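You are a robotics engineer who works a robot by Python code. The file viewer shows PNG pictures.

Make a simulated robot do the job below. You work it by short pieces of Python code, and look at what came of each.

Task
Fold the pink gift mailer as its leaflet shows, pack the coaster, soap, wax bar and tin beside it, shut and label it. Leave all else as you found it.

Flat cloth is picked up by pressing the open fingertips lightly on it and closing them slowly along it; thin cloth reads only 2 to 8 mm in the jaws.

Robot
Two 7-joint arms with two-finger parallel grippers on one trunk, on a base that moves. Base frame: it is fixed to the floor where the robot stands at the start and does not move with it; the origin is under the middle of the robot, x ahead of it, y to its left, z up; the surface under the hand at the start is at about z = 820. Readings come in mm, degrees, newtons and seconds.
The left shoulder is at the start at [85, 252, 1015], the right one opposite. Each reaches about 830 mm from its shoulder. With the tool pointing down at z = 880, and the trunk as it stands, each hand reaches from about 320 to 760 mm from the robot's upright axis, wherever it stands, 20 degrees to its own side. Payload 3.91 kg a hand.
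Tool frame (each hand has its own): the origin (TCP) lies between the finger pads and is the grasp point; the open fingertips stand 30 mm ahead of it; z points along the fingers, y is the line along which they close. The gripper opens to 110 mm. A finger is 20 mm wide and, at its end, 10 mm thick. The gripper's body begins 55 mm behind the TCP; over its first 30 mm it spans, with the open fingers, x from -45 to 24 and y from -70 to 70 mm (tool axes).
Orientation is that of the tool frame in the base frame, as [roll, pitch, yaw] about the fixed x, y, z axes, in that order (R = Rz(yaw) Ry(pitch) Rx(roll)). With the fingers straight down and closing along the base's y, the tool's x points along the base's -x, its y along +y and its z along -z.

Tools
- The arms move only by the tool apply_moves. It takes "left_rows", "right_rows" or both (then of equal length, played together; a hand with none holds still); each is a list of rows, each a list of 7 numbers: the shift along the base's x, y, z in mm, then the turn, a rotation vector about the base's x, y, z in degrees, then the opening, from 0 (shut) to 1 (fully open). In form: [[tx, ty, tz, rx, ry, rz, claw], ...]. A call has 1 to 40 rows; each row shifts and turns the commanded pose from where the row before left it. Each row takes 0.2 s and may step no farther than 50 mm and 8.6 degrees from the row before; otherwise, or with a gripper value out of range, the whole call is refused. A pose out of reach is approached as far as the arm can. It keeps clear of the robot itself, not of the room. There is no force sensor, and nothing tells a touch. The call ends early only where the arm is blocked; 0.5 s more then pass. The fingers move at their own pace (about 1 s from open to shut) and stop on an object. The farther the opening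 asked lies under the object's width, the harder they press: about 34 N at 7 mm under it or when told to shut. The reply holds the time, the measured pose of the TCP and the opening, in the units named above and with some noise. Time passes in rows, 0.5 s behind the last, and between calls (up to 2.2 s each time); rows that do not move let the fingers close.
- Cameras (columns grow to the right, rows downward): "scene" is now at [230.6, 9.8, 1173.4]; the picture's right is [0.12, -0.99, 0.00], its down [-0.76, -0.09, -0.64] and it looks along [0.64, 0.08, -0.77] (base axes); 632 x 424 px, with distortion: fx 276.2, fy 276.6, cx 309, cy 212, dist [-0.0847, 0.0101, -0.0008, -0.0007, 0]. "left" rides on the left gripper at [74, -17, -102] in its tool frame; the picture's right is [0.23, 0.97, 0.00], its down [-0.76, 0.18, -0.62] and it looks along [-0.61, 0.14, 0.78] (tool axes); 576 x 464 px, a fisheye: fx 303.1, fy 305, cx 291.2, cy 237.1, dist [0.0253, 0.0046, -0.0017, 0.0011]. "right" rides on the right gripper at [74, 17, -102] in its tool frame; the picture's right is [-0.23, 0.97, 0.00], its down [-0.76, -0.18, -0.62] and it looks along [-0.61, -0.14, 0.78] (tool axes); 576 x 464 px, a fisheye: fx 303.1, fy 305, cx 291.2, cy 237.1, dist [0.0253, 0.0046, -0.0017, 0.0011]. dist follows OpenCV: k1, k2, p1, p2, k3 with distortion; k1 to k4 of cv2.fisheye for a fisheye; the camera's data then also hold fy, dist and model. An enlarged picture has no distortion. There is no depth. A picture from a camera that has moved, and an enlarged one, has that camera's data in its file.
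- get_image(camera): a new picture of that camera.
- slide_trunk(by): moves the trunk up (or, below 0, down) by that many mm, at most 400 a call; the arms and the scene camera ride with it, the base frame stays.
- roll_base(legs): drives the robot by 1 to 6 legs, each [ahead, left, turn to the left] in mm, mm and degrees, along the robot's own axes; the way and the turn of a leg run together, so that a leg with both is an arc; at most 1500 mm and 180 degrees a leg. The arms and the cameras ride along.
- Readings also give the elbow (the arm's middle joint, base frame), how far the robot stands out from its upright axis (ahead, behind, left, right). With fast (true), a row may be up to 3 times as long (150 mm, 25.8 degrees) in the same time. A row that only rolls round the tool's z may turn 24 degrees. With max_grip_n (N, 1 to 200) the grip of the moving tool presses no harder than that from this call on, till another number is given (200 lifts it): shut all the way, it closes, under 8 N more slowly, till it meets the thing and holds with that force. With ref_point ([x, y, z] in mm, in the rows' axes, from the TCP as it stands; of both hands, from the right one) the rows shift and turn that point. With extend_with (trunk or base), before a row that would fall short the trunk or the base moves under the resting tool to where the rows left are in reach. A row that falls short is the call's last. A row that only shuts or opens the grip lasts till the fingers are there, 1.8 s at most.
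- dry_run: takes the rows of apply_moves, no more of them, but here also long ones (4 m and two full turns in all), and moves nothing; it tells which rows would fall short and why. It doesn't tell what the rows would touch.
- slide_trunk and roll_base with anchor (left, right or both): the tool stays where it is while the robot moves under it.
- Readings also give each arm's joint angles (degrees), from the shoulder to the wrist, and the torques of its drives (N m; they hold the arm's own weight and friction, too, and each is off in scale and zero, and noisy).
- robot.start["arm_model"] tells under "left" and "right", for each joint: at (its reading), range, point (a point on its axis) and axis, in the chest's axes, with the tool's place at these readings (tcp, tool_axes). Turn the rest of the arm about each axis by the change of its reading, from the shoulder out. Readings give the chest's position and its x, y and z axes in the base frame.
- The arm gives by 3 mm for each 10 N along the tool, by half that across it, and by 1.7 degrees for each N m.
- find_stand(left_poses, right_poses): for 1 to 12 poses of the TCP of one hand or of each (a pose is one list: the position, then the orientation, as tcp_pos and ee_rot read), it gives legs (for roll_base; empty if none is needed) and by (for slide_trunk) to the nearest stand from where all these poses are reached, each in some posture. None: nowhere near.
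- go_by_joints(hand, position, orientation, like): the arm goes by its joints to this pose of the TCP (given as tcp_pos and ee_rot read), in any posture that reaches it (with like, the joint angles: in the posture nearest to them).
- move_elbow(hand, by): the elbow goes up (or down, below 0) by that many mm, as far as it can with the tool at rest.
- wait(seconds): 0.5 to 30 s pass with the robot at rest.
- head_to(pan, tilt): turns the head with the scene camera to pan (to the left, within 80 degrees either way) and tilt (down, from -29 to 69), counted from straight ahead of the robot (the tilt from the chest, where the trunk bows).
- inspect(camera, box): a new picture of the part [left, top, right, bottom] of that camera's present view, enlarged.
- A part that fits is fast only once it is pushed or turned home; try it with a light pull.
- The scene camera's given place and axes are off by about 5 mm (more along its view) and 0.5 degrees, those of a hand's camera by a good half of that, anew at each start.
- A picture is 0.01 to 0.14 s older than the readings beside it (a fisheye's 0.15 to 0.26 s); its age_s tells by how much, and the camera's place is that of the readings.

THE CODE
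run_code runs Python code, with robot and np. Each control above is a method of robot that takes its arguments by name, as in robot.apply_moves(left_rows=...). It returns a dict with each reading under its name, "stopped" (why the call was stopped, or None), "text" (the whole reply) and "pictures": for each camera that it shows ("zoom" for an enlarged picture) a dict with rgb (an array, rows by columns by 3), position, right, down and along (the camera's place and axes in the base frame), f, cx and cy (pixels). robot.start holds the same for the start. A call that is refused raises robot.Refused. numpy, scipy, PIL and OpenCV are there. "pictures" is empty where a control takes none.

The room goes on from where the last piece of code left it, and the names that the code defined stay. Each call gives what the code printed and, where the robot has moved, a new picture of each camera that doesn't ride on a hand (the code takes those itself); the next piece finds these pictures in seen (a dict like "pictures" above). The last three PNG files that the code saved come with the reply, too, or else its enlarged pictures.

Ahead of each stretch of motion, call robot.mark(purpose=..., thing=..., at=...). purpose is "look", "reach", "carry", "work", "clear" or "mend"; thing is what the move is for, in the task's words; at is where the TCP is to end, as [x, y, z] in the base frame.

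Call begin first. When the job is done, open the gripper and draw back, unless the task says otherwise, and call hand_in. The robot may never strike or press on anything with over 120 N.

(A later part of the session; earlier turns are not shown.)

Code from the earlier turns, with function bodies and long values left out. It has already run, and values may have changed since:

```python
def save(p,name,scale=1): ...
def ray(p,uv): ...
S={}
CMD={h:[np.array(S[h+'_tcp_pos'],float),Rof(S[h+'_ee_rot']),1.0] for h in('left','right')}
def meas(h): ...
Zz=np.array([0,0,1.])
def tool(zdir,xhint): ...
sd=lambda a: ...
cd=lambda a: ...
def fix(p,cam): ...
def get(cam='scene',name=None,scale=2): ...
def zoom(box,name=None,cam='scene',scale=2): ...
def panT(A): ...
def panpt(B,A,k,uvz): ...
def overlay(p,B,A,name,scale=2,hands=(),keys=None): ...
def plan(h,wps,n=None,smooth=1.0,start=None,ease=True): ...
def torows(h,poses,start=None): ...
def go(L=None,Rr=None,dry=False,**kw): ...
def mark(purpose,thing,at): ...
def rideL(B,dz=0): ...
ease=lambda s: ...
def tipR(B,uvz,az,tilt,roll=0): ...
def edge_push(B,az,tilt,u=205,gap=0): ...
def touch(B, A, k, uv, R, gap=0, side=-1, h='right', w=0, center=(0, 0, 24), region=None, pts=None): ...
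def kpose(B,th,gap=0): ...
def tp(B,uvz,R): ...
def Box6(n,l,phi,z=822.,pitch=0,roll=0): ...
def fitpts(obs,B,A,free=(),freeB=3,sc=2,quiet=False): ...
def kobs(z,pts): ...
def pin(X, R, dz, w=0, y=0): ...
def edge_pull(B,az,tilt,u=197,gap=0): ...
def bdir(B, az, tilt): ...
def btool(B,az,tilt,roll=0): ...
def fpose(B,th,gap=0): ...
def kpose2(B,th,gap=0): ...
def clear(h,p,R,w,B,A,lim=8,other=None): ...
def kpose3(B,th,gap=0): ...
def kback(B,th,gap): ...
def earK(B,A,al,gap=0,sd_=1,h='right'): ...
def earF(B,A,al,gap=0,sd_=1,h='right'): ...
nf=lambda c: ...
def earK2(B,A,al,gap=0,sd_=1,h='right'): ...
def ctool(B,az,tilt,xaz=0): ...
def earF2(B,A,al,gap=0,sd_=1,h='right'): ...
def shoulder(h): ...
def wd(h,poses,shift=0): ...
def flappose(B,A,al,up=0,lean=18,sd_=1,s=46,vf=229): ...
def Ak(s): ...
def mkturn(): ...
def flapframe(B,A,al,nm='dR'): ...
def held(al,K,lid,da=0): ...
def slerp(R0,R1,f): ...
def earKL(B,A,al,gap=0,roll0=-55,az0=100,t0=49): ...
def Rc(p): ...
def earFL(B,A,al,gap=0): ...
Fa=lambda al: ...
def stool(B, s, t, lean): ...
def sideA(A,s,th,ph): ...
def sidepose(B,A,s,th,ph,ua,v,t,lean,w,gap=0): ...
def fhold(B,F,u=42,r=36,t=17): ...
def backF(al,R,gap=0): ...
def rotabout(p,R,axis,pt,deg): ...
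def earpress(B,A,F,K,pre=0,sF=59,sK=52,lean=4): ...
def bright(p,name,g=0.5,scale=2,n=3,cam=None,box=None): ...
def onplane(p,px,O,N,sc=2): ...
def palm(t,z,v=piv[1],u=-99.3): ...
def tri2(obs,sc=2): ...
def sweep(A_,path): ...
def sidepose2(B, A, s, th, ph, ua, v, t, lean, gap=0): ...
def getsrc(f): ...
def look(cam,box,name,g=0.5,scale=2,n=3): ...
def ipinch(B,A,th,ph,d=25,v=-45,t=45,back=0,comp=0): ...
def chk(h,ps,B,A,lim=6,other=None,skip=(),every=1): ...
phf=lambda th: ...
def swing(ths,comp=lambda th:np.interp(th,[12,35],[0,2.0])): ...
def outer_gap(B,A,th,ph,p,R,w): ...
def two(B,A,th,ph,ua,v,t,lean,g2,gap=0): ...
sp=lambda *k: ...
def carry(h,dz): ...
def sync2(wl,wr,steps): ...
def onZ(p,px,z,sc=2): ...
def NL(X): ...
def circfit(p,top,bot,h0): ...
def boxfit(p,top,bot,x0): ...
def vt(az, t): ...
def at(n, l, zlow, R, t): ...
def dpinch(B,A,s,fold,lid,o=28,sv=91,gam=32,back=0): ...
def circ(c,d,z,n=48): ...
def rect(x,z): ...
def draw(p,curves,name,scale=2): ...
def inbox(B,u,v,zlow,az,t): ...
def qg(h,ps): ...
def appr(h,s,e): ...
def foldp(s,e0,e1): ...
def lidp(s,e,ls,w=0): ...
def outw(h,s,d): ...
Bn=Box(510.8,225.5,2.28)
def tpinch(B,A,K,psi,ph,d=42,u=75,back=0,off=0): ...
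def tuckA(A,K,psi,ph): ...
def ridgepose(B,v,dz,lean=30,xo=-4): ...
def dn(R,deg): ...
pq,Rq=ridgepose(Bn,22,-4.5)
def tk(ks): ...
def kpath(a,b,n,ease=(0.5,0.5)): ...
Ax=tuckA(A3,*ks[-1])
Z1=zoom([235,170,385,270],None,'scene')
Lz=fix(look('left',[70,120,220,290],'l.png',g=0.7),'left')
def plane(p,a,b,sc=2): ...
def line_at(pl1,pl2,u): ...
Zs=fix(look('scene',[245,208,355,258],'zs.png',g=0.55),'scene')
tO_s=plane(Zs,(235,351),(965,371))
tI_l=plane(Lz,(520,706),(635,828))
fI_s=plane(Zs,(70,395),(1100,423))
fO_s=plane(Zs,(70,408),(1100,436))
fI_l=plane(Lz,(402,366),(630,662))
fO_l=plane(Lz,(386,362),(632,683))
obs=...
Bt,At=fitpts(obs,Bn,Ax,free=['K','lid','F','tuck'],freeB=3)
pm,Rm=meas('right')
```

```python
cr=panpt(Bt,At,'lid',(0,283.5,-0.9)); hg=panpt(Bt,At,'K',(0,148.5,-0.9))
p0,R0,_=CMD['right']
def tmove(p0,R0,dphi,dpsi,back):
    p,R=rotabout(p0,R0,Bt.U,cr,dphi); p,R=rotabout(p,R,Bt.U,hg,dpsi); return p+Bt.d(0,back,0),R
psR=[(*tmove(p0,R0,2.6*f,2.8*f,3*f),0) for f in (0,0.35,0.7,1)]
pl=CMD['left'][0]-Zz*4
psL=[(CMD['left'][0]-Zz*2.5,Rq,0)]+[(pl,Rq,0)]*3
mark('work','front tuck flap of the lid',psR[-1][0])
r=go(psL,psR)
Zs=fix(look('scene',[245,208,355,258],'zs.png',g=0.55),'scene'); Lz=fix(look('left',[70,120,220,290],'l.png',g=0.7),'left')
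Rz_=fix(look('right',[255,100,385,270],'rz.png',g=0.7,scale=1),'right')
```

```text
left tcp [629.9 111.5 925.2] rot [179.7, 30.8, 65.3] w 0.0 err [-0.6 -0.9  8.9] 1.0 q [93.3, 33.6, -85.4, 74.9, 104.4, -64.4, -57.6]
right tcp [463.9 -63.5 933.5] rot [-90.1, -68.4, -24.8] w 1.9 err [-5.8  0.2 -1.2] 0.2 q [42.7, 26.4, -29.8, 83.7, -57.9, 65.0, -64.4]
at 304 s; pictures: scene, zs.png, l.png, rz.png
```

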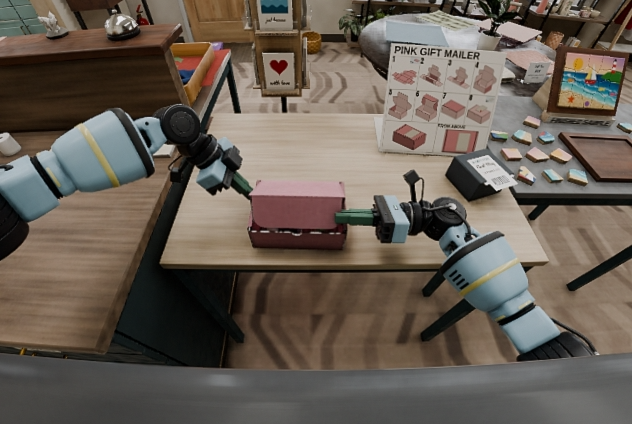

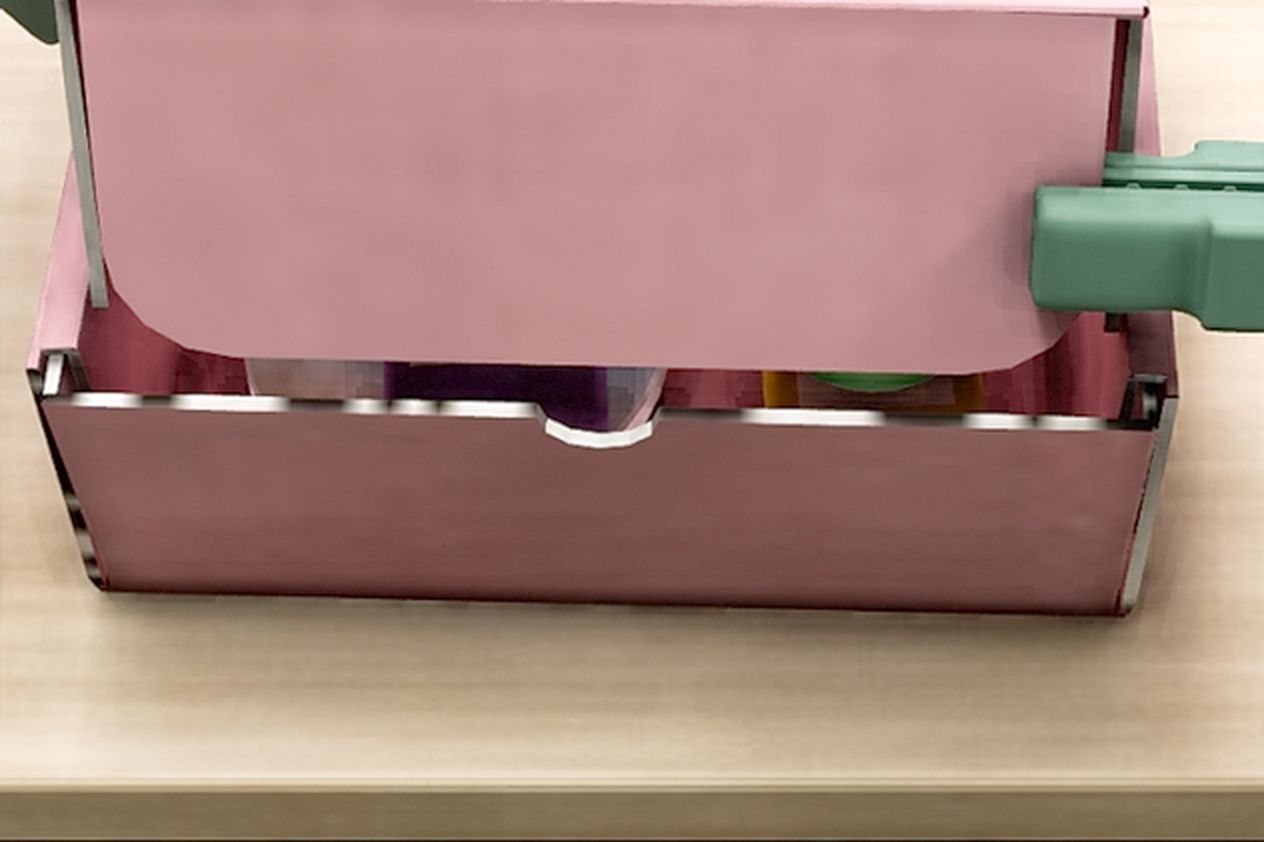

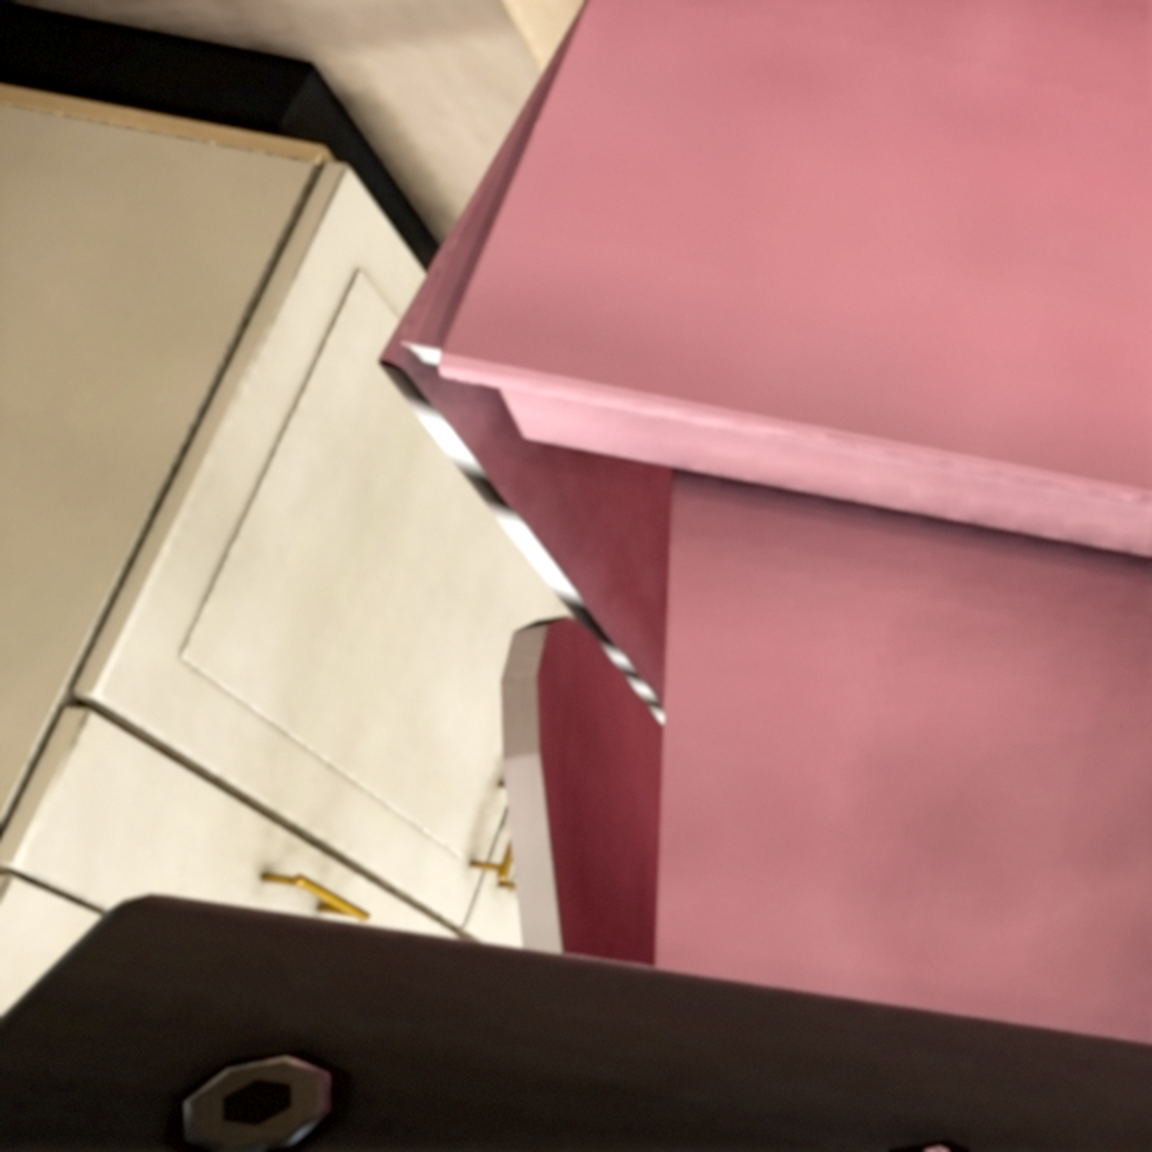

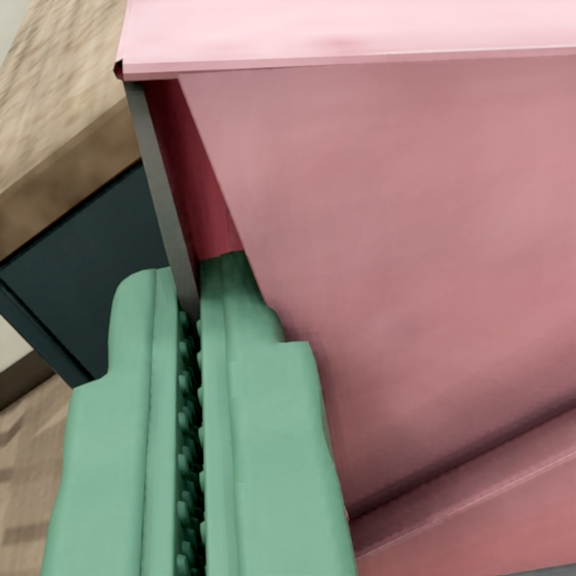

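```python
tO_s=plane(Zs,(245,357),(960,374)); tI_l=plane(Lz,(578,620),(660,724))
fI_s=plane(Zs,(70,392),(1100,418)); fI_l=plane(Lz,(402,366),(664,710))
for u in (-60,0): print(u,'tuck(mixed)',line_at(tO_s,tI_l,u),'F in',line_at(fI_s,fI_l,u))
def onu(p,px,u):
    d=ray(p,(np.array(px,float)+.5)/2-.5)[0]; o=np.array(p['position']); t=(Bn.U@Bn.p(u,0,0)-Bn.U@o)/(Bn.U@d); return Bn.inv(o+t*d).round(1)
print('side edge inner',onu(Lz,(538,680),-87),onu(Lz,(540,752),-87),onu(Lz,(563,950),-87),'outer',onu(Lz,(501,682),-87),onu(Lz,(524,948),-87),'F top',onu(Lz,(382,361),-100))
overlay(Lz,Bt,dict(At,tuck=103,lid=54),'lo.png',keys=['tuck','F','oL','dL'])
Z1=zoom([235,170,385,270],'z1.png','scene')
```

```text
-60 tuck(mixed) [-60.  -67.9  82.5] F in [-60.  -72.5  76.5]
0 tuck(mixed) [ -0.  -67.4  82.5] F in [ -0.  -72.   76.5]
side edge inner [-87.  -58.5  98.7] [-87.  -56.3 105. ] [-87.  -49.5 121.4] outer [-87.  -61.2  99.4] [-87.  -52.4 121.7] F top [-100.   -72.4   78.3]
at 304 s; pictures: lo.png, z1.png
```

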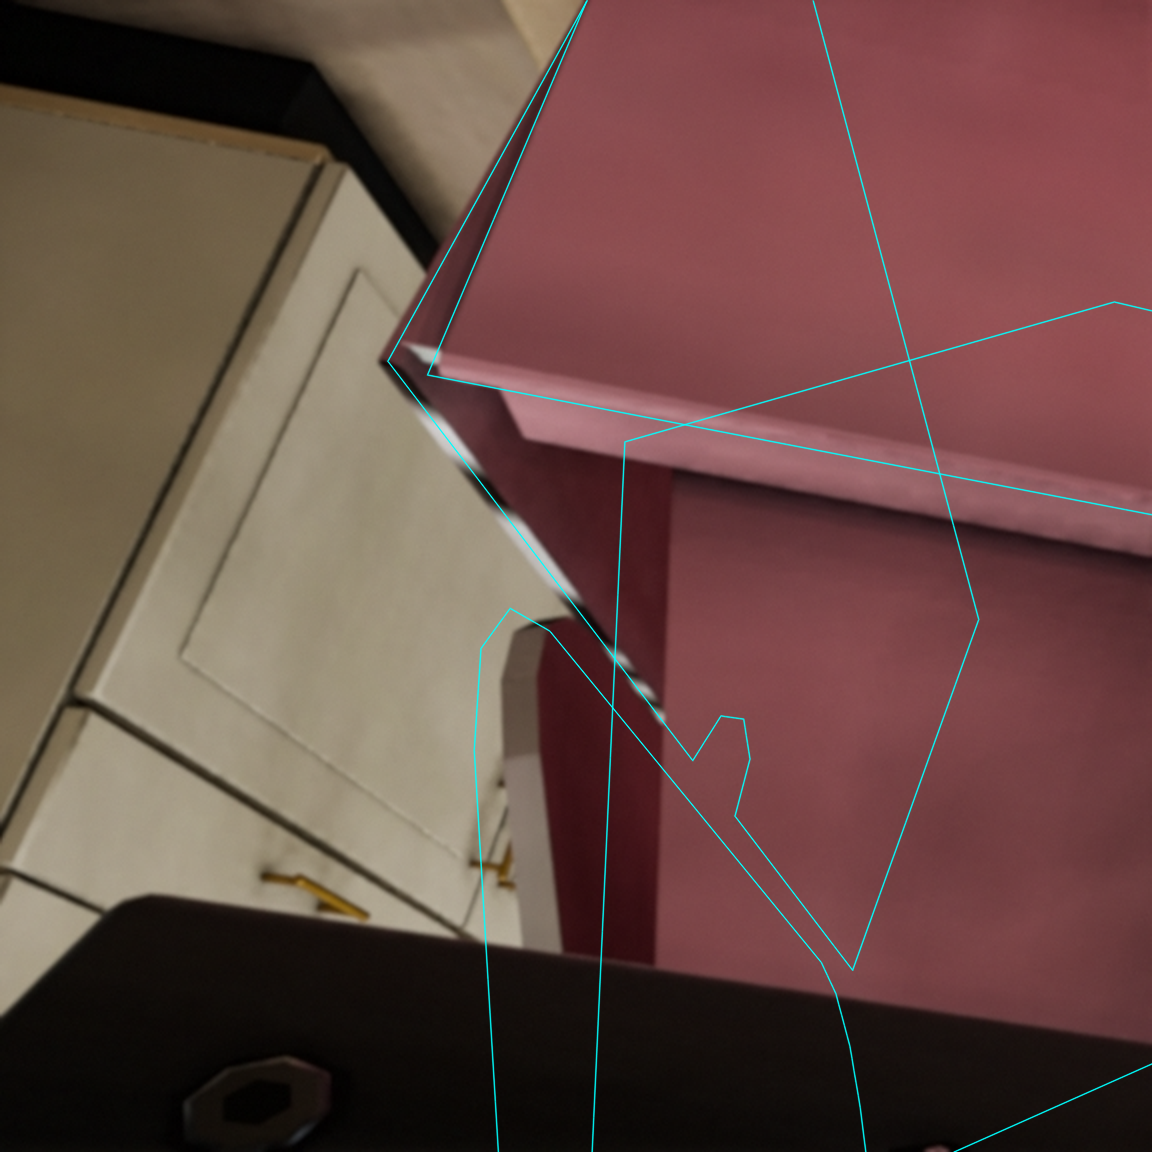

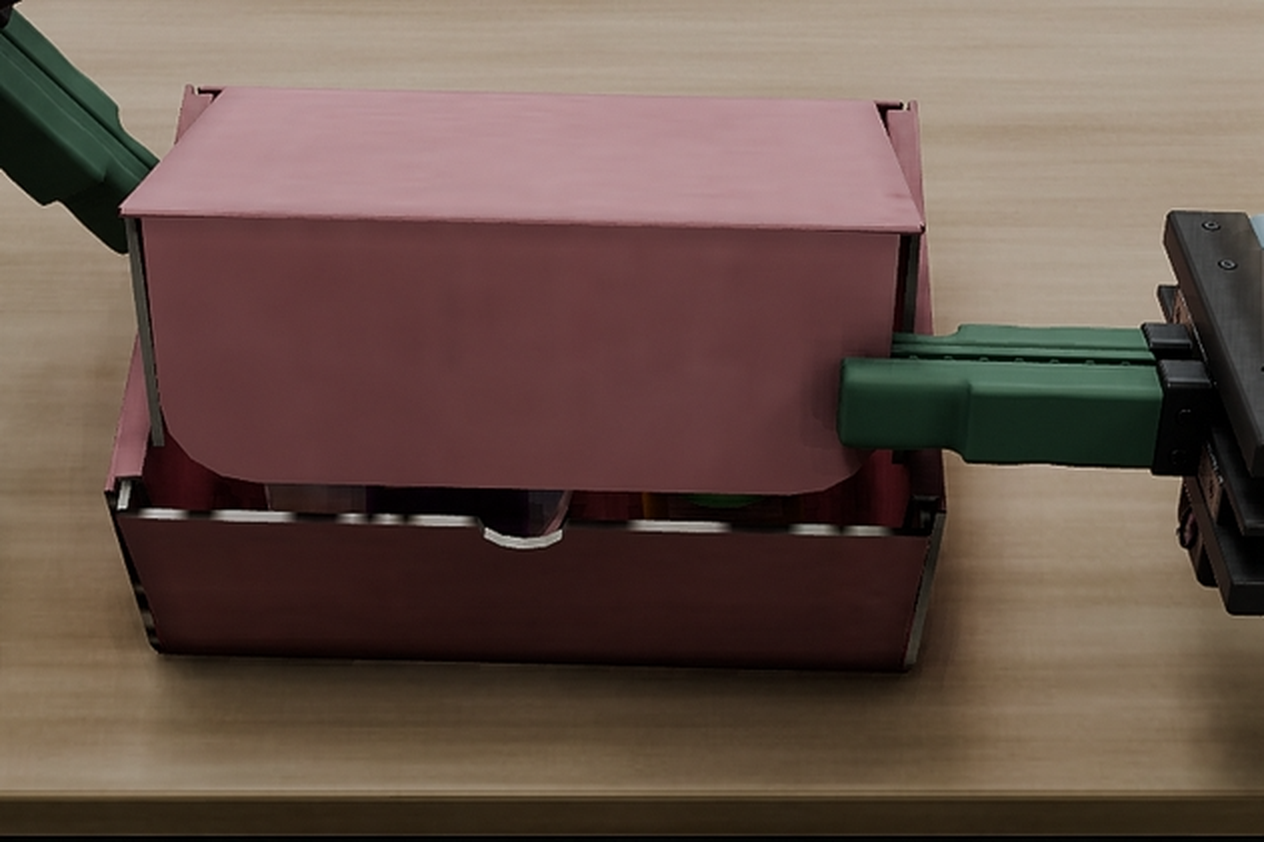

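```python
hg=Bt.p(0,69.5,78.6); p0,R0,_=CMD['right']
psR=[(*rotabout(p0,R0,Bt.U,hg,a),0) for a in (1.2,3,4.8,6)]
mark('work','front tuck flap of the lid',psR[-1][0])
r=go(None,psR)
Z1=zoom([235,170,385,270],'z1.png','scene'); Lz=fix(look('left',[70,120,220,290],'l.png',g=0.7),'left')
Rp=get('right','r.png')
pm,Rm=meas('right'); print('tip',Bt.inv(pm+30*Rm[:,2]).round(1))
```

```text
left tcp [630.1 111.4 925.2] rot [179.7, 30.7, 65.1] w 0.0 err [-0.4 -1.   8.9] 0.8 q [93.3, 33.6, -85.4, 75.0, 104.4, -64.4, -57.6]
right tcp [462.5 -64.2 921.7] rot [-90.0, -74.6, -24.9] w 1.9 err [-4.6 -1.7 -0.2] 0.3 q [41.9, 25.3, -29.0, 82.0, -58.6, 66.2, -72.0]
tip [ 76.3 -58.   99.7]
at 306 s; pictures: scene, z1.png, l.png, r.png
```

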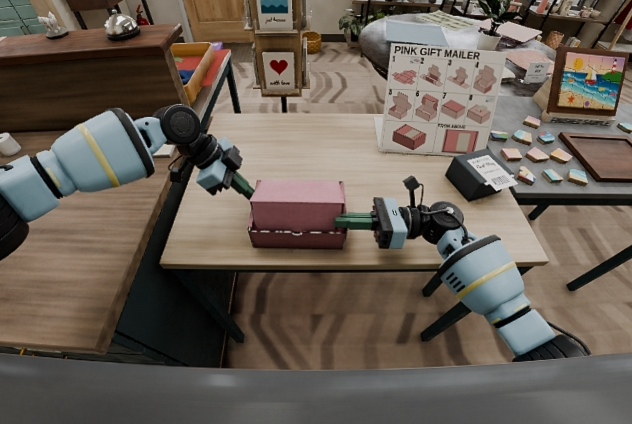

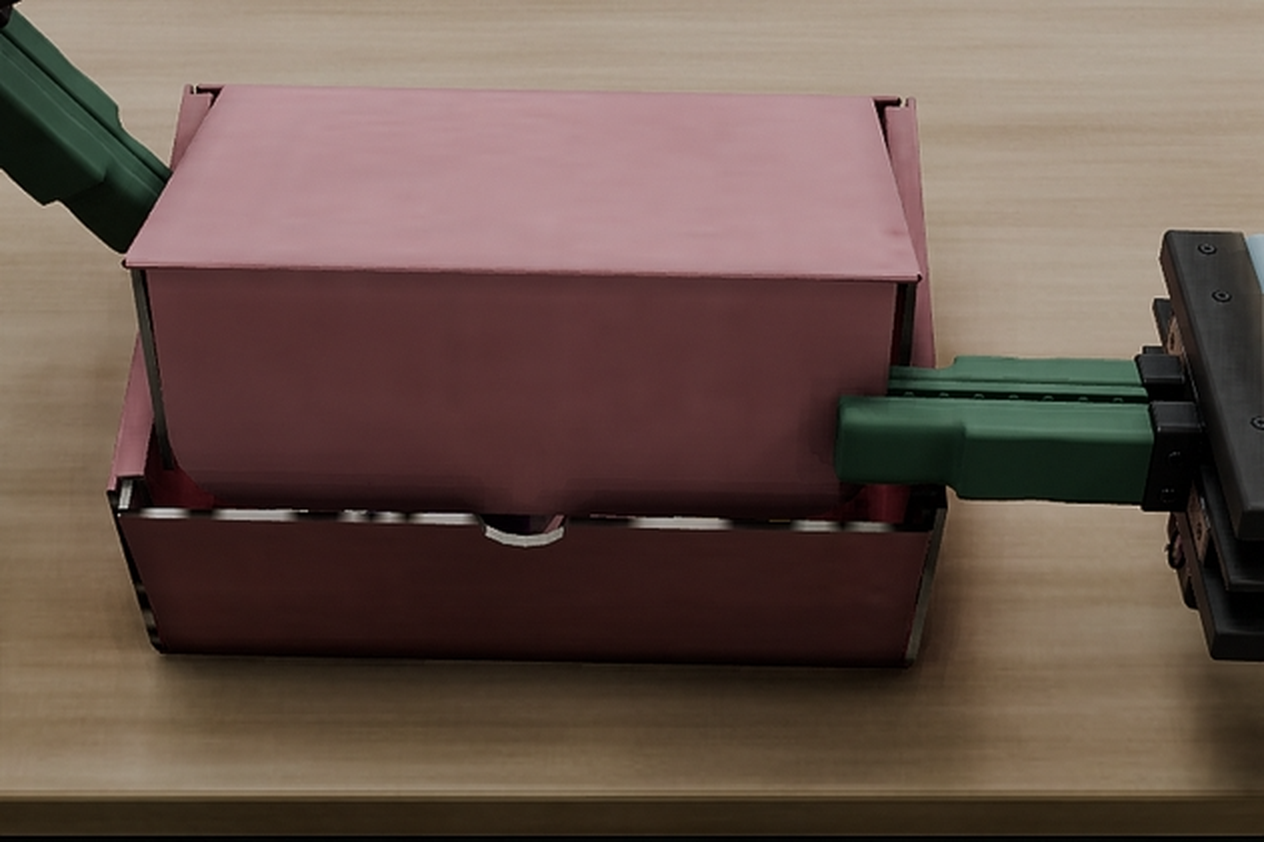

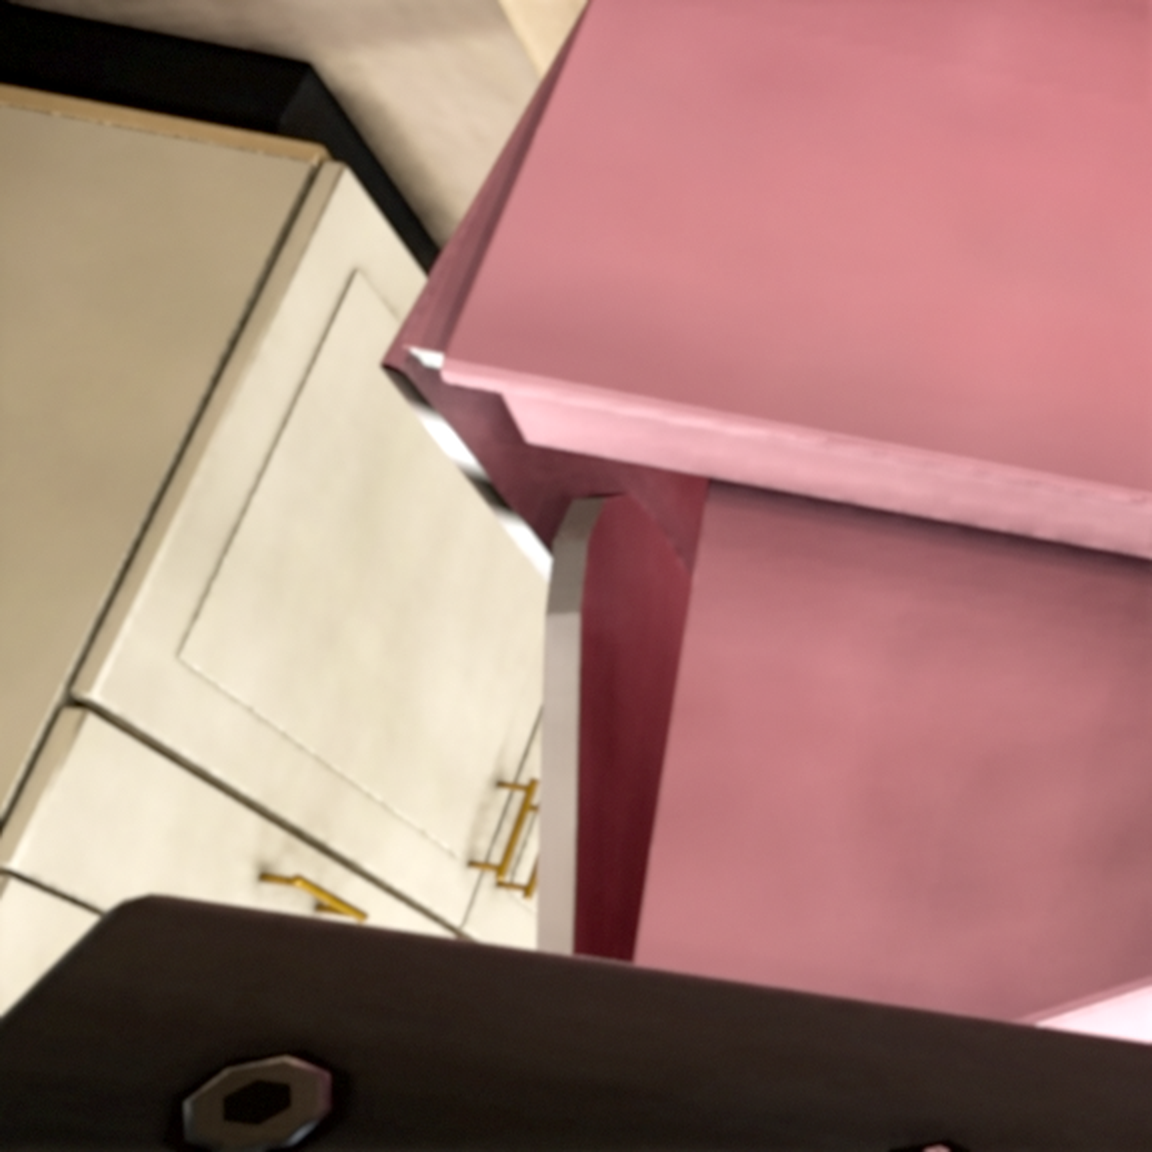

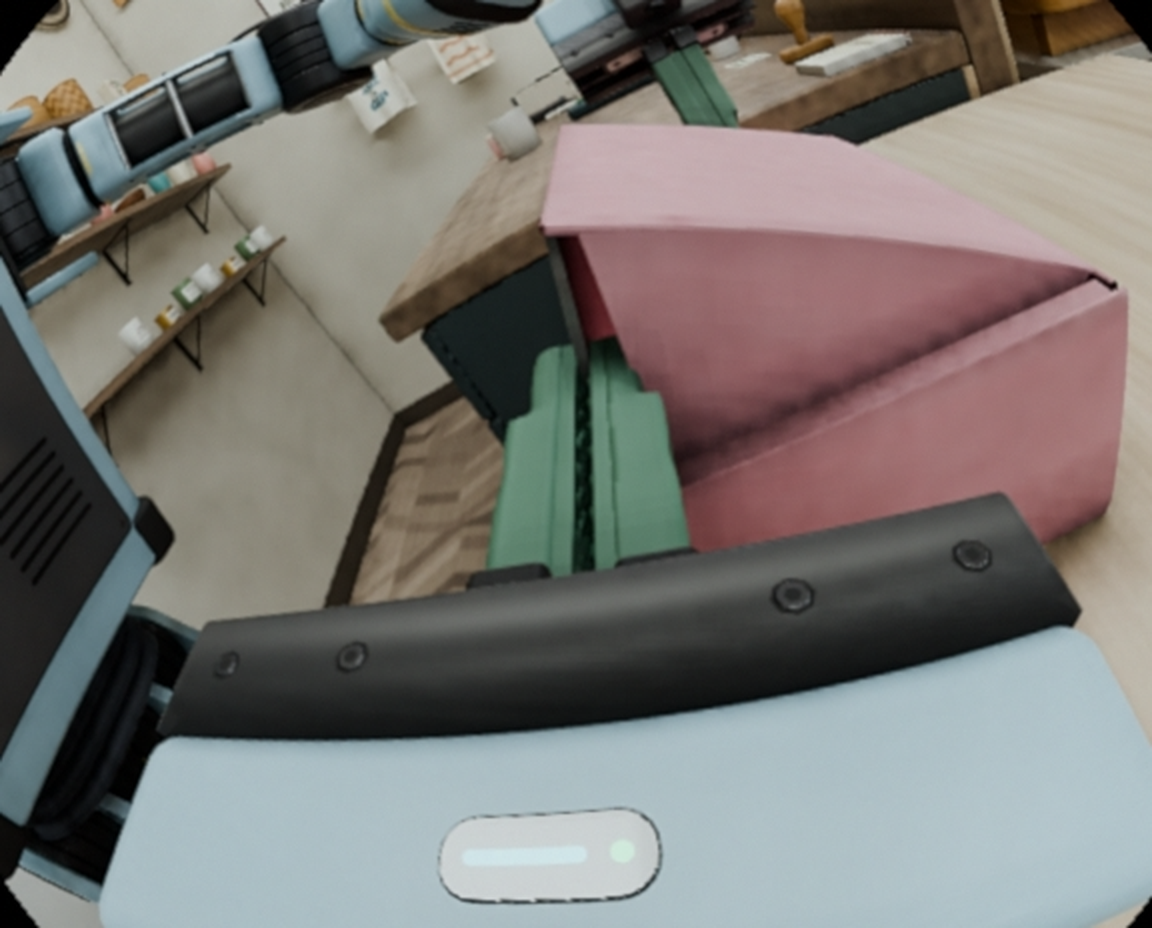

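```python
obs=kobs(Z1,[('lid',(-93,283.5,-1),(126,263)),('lid',(93,283.5,-1),(917,277)),('lid',(-93,148.5,-2),(224,86)),('lid',(93,148.5,-2),(873,98)),('F',(0,-137,-0.9),(524,540)),('base',(-101,-70.3,-1.5),(162,652)),('base',(101,-70.3,-1.5),(908,666)),('dL',(-162.5,251,-0.9),(168,468)),('oL',(-183,70.5,-0.9),(190,87)),('oR',(183,70.5,-0.9),(911,100)),('oL',(-183,-70.5,-0.9),(113,490)),('oR',(183,-70.5,-0.9),(941,508))])+kobs(Lz,[('tuck',(-66,356,0.4),(632,497)),('F',(-101,-148,-2.2),(385,366))])
Bt,At=fitpts(obs,Bt,dict(At,tuck=102,lid=62,K=89),free=['K','lid','F','tuck'],freeB=3)
print('psi',At['lid']+At['K']-90,Bt.inv(panpt(Bt,At,'tuck',(0,356,-2.2))).round(1),Bt.inv(panpt(Bt,At,'F',(30,-148,0.4))).round(1),Bt.inv(panpt(Bt,At,'K',(0,148.5,-0.9))).round(1))
Bn,A3=Bt,dict(At); psi0=A3['lid']+A3['K']-90
Rpush=tool(Bn.d(sd(22),-0.12,-cd(22)),Bn.d(-1,0,0))
def lidpress(B,A,psi,gap=0,u=-58,s=104,R=None):
    R=Rpush if R is None else R
    Ax=dict(A,lid=psi+90-A['K']); Rk,tk=panT(Ax)['lid']; nrm=(B.R@Rk)[:,2]
    C=np.array([[x,y,30] for x in(-10,10) for y in(-10,10)],float); c=C[np.argmax(C@R.T@nrm)] if psi<80 else np.array([10,-10,30.])
    return panpt(B,Ax,'lid',(u,148.5+s,-1.9-gap))-R@c,R,c
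for ps_ in (psi0,70,79,85,90): print(ps_,lidpress(Bn,A3,ps_)[2])
pl,_,_=lidpress(Bn,A3,psi0,gap=0); pl1,_,_=lidpress(Bn,A3,psi0,gap=10)
pL,RL,_=CMD['left']
psL=plan('left',[(pL+Bn.d(-5,0,18),RL,0,12),(tp(Bn,(-100,8,138),slerp(RL,Rpush,0.6))[0],slerp(RL,Rpush,0.6),0,22),(pl1+Bn.d(-4,0,3),Rpush,0,20),(pl,Rpush,0,5)],smooth=0.6)
chk('left',psL,Bn,A3,12,other=('right',*meas('right'),3))
print(robot.dry_run(left_rows=torows('left',psL))['text'])
```

```text
Box(513.4,224.8,1.56,822.0) pitch 0.0 roll 0.0 {'K': 89.3, 'lid': 63.1, 'F': 86.6, 'eFL': 89.1, 'eFR': 89.1, 'eKR': 89.1, 'eKL': 89.1, 'dR': 89.0, 'dL': 88.5, 'oL': 90.0, 'rL': 83.0, 'iL': 97.0, 'oR': 90.0, 'rR': 90.0, 'iR': 90.0, 'tuck': 102.7} res [1.2 1.6 0.7 1.  1.5 2.1 2.4 1.3 0.9 0.8 0.5 0.2 1.7 1.4]
psi 62.44959478631307 [ -0.  -69.5  71.3] [ 30.  -72.4  78. ] [-0.  69.9 78.6]
62.44959478631307 [ 10. -10.  30.]
70 [ 10. -10.  30.]
79 [ 10. -10.  30.]
85 [ 10. -10.  30.]
90 [ 10. -10.  30.]
0 tip [-110.   21.   73.] w 0 {'f+:eKL': 3.5, 'f+:dL': 7.0, 'f+:oL': 0.0, 'f+:rL': 0.2, 'f+:iL': 3.5, 'f-:eKL': 7.3, 'f-:dL': 7.0, 'f-:oL': 0.1, 'f-:rL': 0.2, 'f-:iL': 3.6}
1 tip [-113.   20.   85.] w 0 {'f+:dL': 9.7, 'f+:oL': 9.0, 'f+:rL': 8.7, 'f+:iL': 11.3, 'f-:dL': 9.7, 'f-:oL': 9.0, 'f-:rL': 8.7, 'f-:iL': 11.4}
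2 tip [-110.   17.  101.] w 0 {'f+:lid': 8.0, 'f+:dL': 7.1, 'f-:lid': 8.0, 'f-:dL': 7.1}
3 tip [-105.   12.  120.] w 0 {'f-:lid': 9.8, 'f-:dL': 10.2}
4 tip [-97.   7. 136.] w 0 {}
5 tip [-81.   2. 140.] w 0 {}
6 tip [-63.  -3. 141.] w 0 {}
7 tip [-53.  -7. 140.] w 0 {'f-:lid': 10.9}
8 tip [-51.  -9. 136.] w 0 {'f+:lid': 10.0, 'f-:lid': 6.5}
9 tip [-49. -11. 132.] w 0 {'f+:lid': 5.5, 'f-:lid': 2.1}
10 tip [-49. -11. 130.] w 0 {'f+:lid': 3.5, 'f-:lid': 0.1}
every row is in reach
at 306 s; pictures: scene
```

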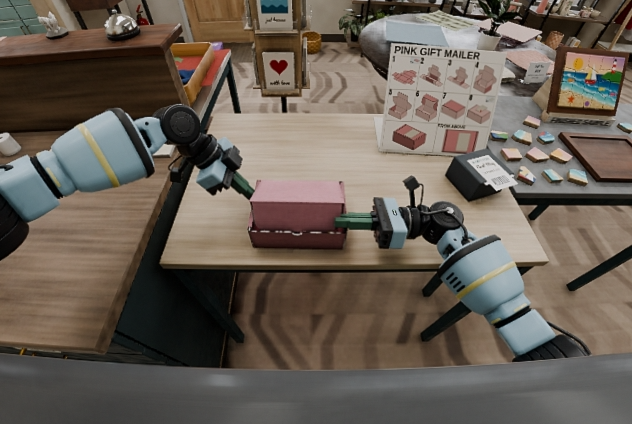

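```python
pl,_,_=lidpress(Bn,A3,psi0,gap=-0.6)
psL=plan('left',[(pL+Bn.d(-7,0,20),RL,0,11),(tp(Bn,(-106,8,140),slerp(RL,Rpush,0.6))[0],slerp(RL,Rpush,0.6),0,22),(pl1+Bn.d(-4,0,4),Rpush,0,20),(pl,Rpush,0,5)],smooth=0.6)
cr=panpt(Bn,A3,'lid',(0,283.5,-0.9)); p0,R0,_=CMD['right']
psR=[]
for f in (0.5,1):
    p,R=rotabout(p0,R0,Bn.U,cr,-2.4*f); psR.append((p+Bn.d(0,-2*f,-0.5*f),R,0))
mark('reach','lid of the mailer',pl)
r=go(psL,psR)
Z1=zoom([235,170,385,270],None,'scene'); overlay(Z1,Bn,A3,'ov.png',keys=['lid','tuck','F'],hands=['left'])
Rz_=fix(look('right',[255,100,385,270],'rz.png',g=0.7,scale=1),'right'); Lp=get('left','l.png')
```

```text
left tcp [579.8  66.3 979.5] rot [-172.1, 21.6, 68.4] w 0.0 err [2.1 0.2 0.4] 0.2 q [101.9, 25.6, -87.8, 78.3, 103.6, -75.6, -40.0]
right tcp [462.3 -60.1 920.5] rot [-89.4, -72.0, -25.7] w 1.9 err [-1.4  0.8 -1.1] 0.2 q [41.5, 25.6, -29.3, 83.0, -58.3, 65.3, -69.5]
at 308 s; pictures: scene, ov.png, rz.png, l.png
```

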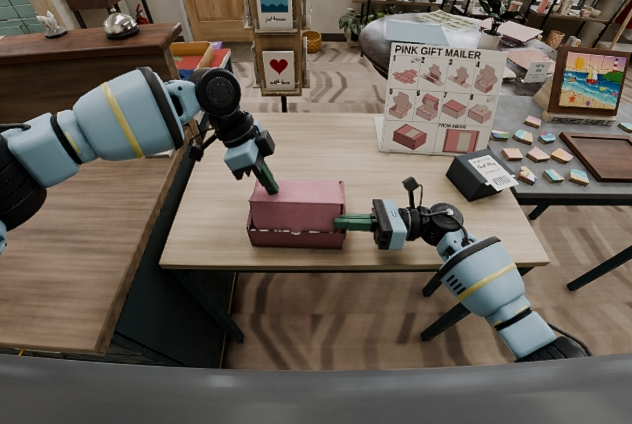

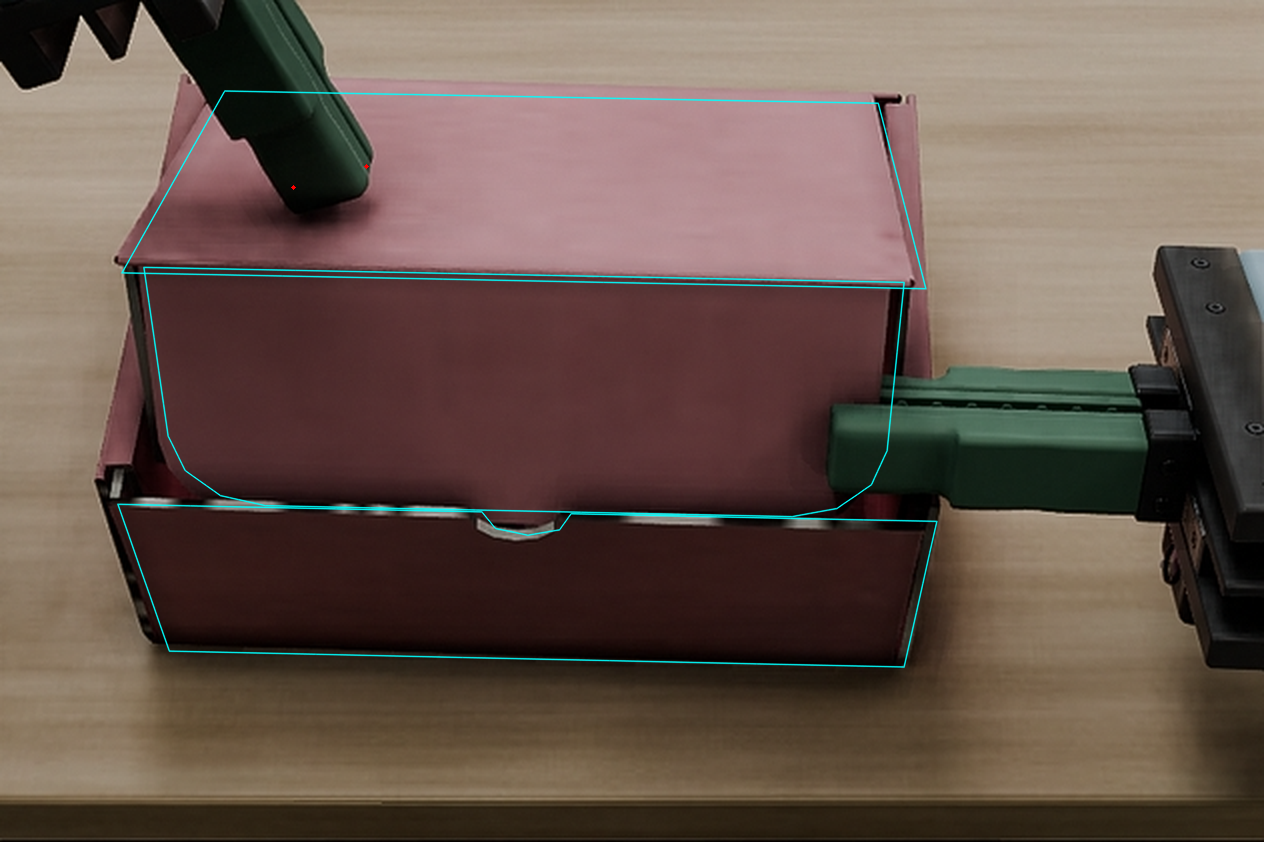

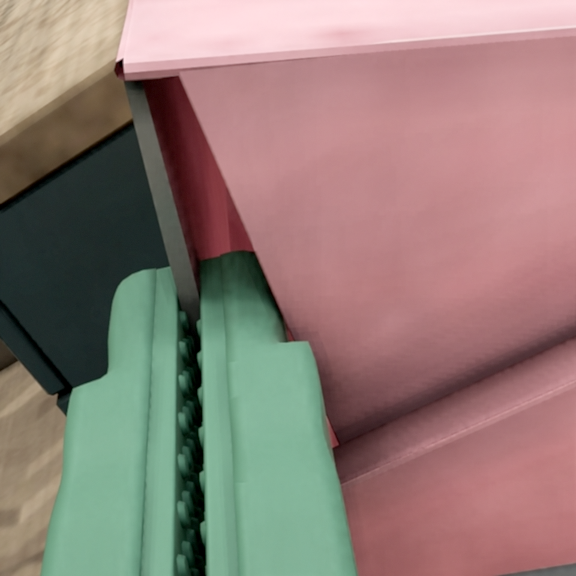

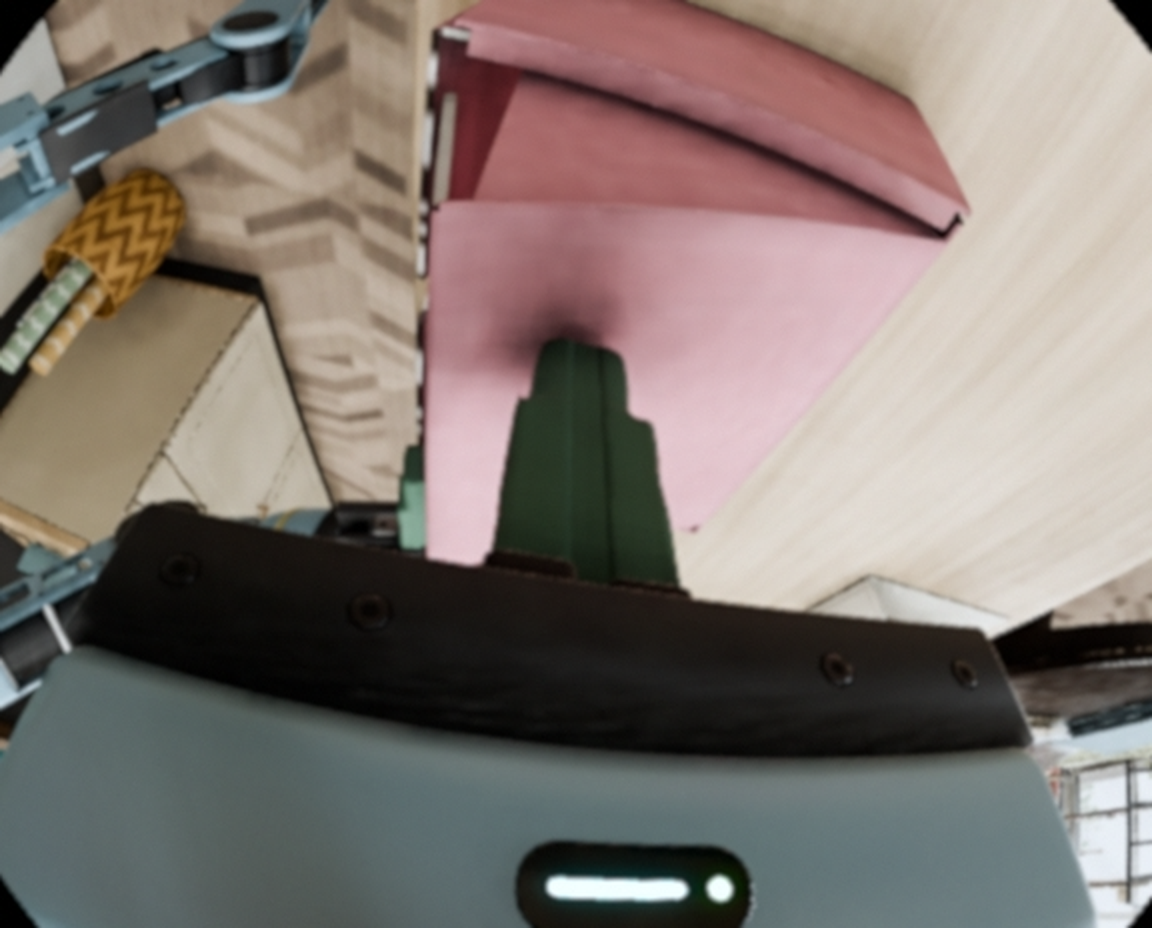

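```python
p0,R0,_=CMD['right']; nout=-R0[:,1]; print(Bn.R.T@nout)
pl2=CMD['left'][0]+Bn.d(0,-1.5,-3.5)
psL=[(pl2,Rpush,0)]
G=5.6/110; q0=p0+nout*1.1
psR=[(p0,R0,0),(q0,R0,G),(q0,R0,G),(q0,R0,G)]+[(q0+Bn.d(d,0,0),R0,G) for d in (4,12,22,30)]
mark('clear','front tuck flap of the lid',psR[-1][0])
r=go(psL,psR)
Z1=zoom([235,170,385,270],'z1.png','scene'); Rp=get('right','r.png'); Lp=get('left','l.png')
```

```text
[-0.01190613 -0.95098274  0.30901469]
left tcp [577.1  65.6 976.9] rot [-172.0, 21.7, 68.4] w 0.0 err [ 0.8 -1.2  1.3] 0.2 q [101.5, 25.6, -87.8, 78.7, 103.5, -75.2, -39.9]
right tcp [450.5 -89.  919.9] rot [-89.5, -72.0, -25.7] w 5.6 err [ 0.1 -1.2 -2.1] 0.2 q [40.6, 28.5, -27.2, 83.0, -56.1, 68.0, -70.4]
at 310 s; pictures: scene, z1.png, r.png, l.png
```

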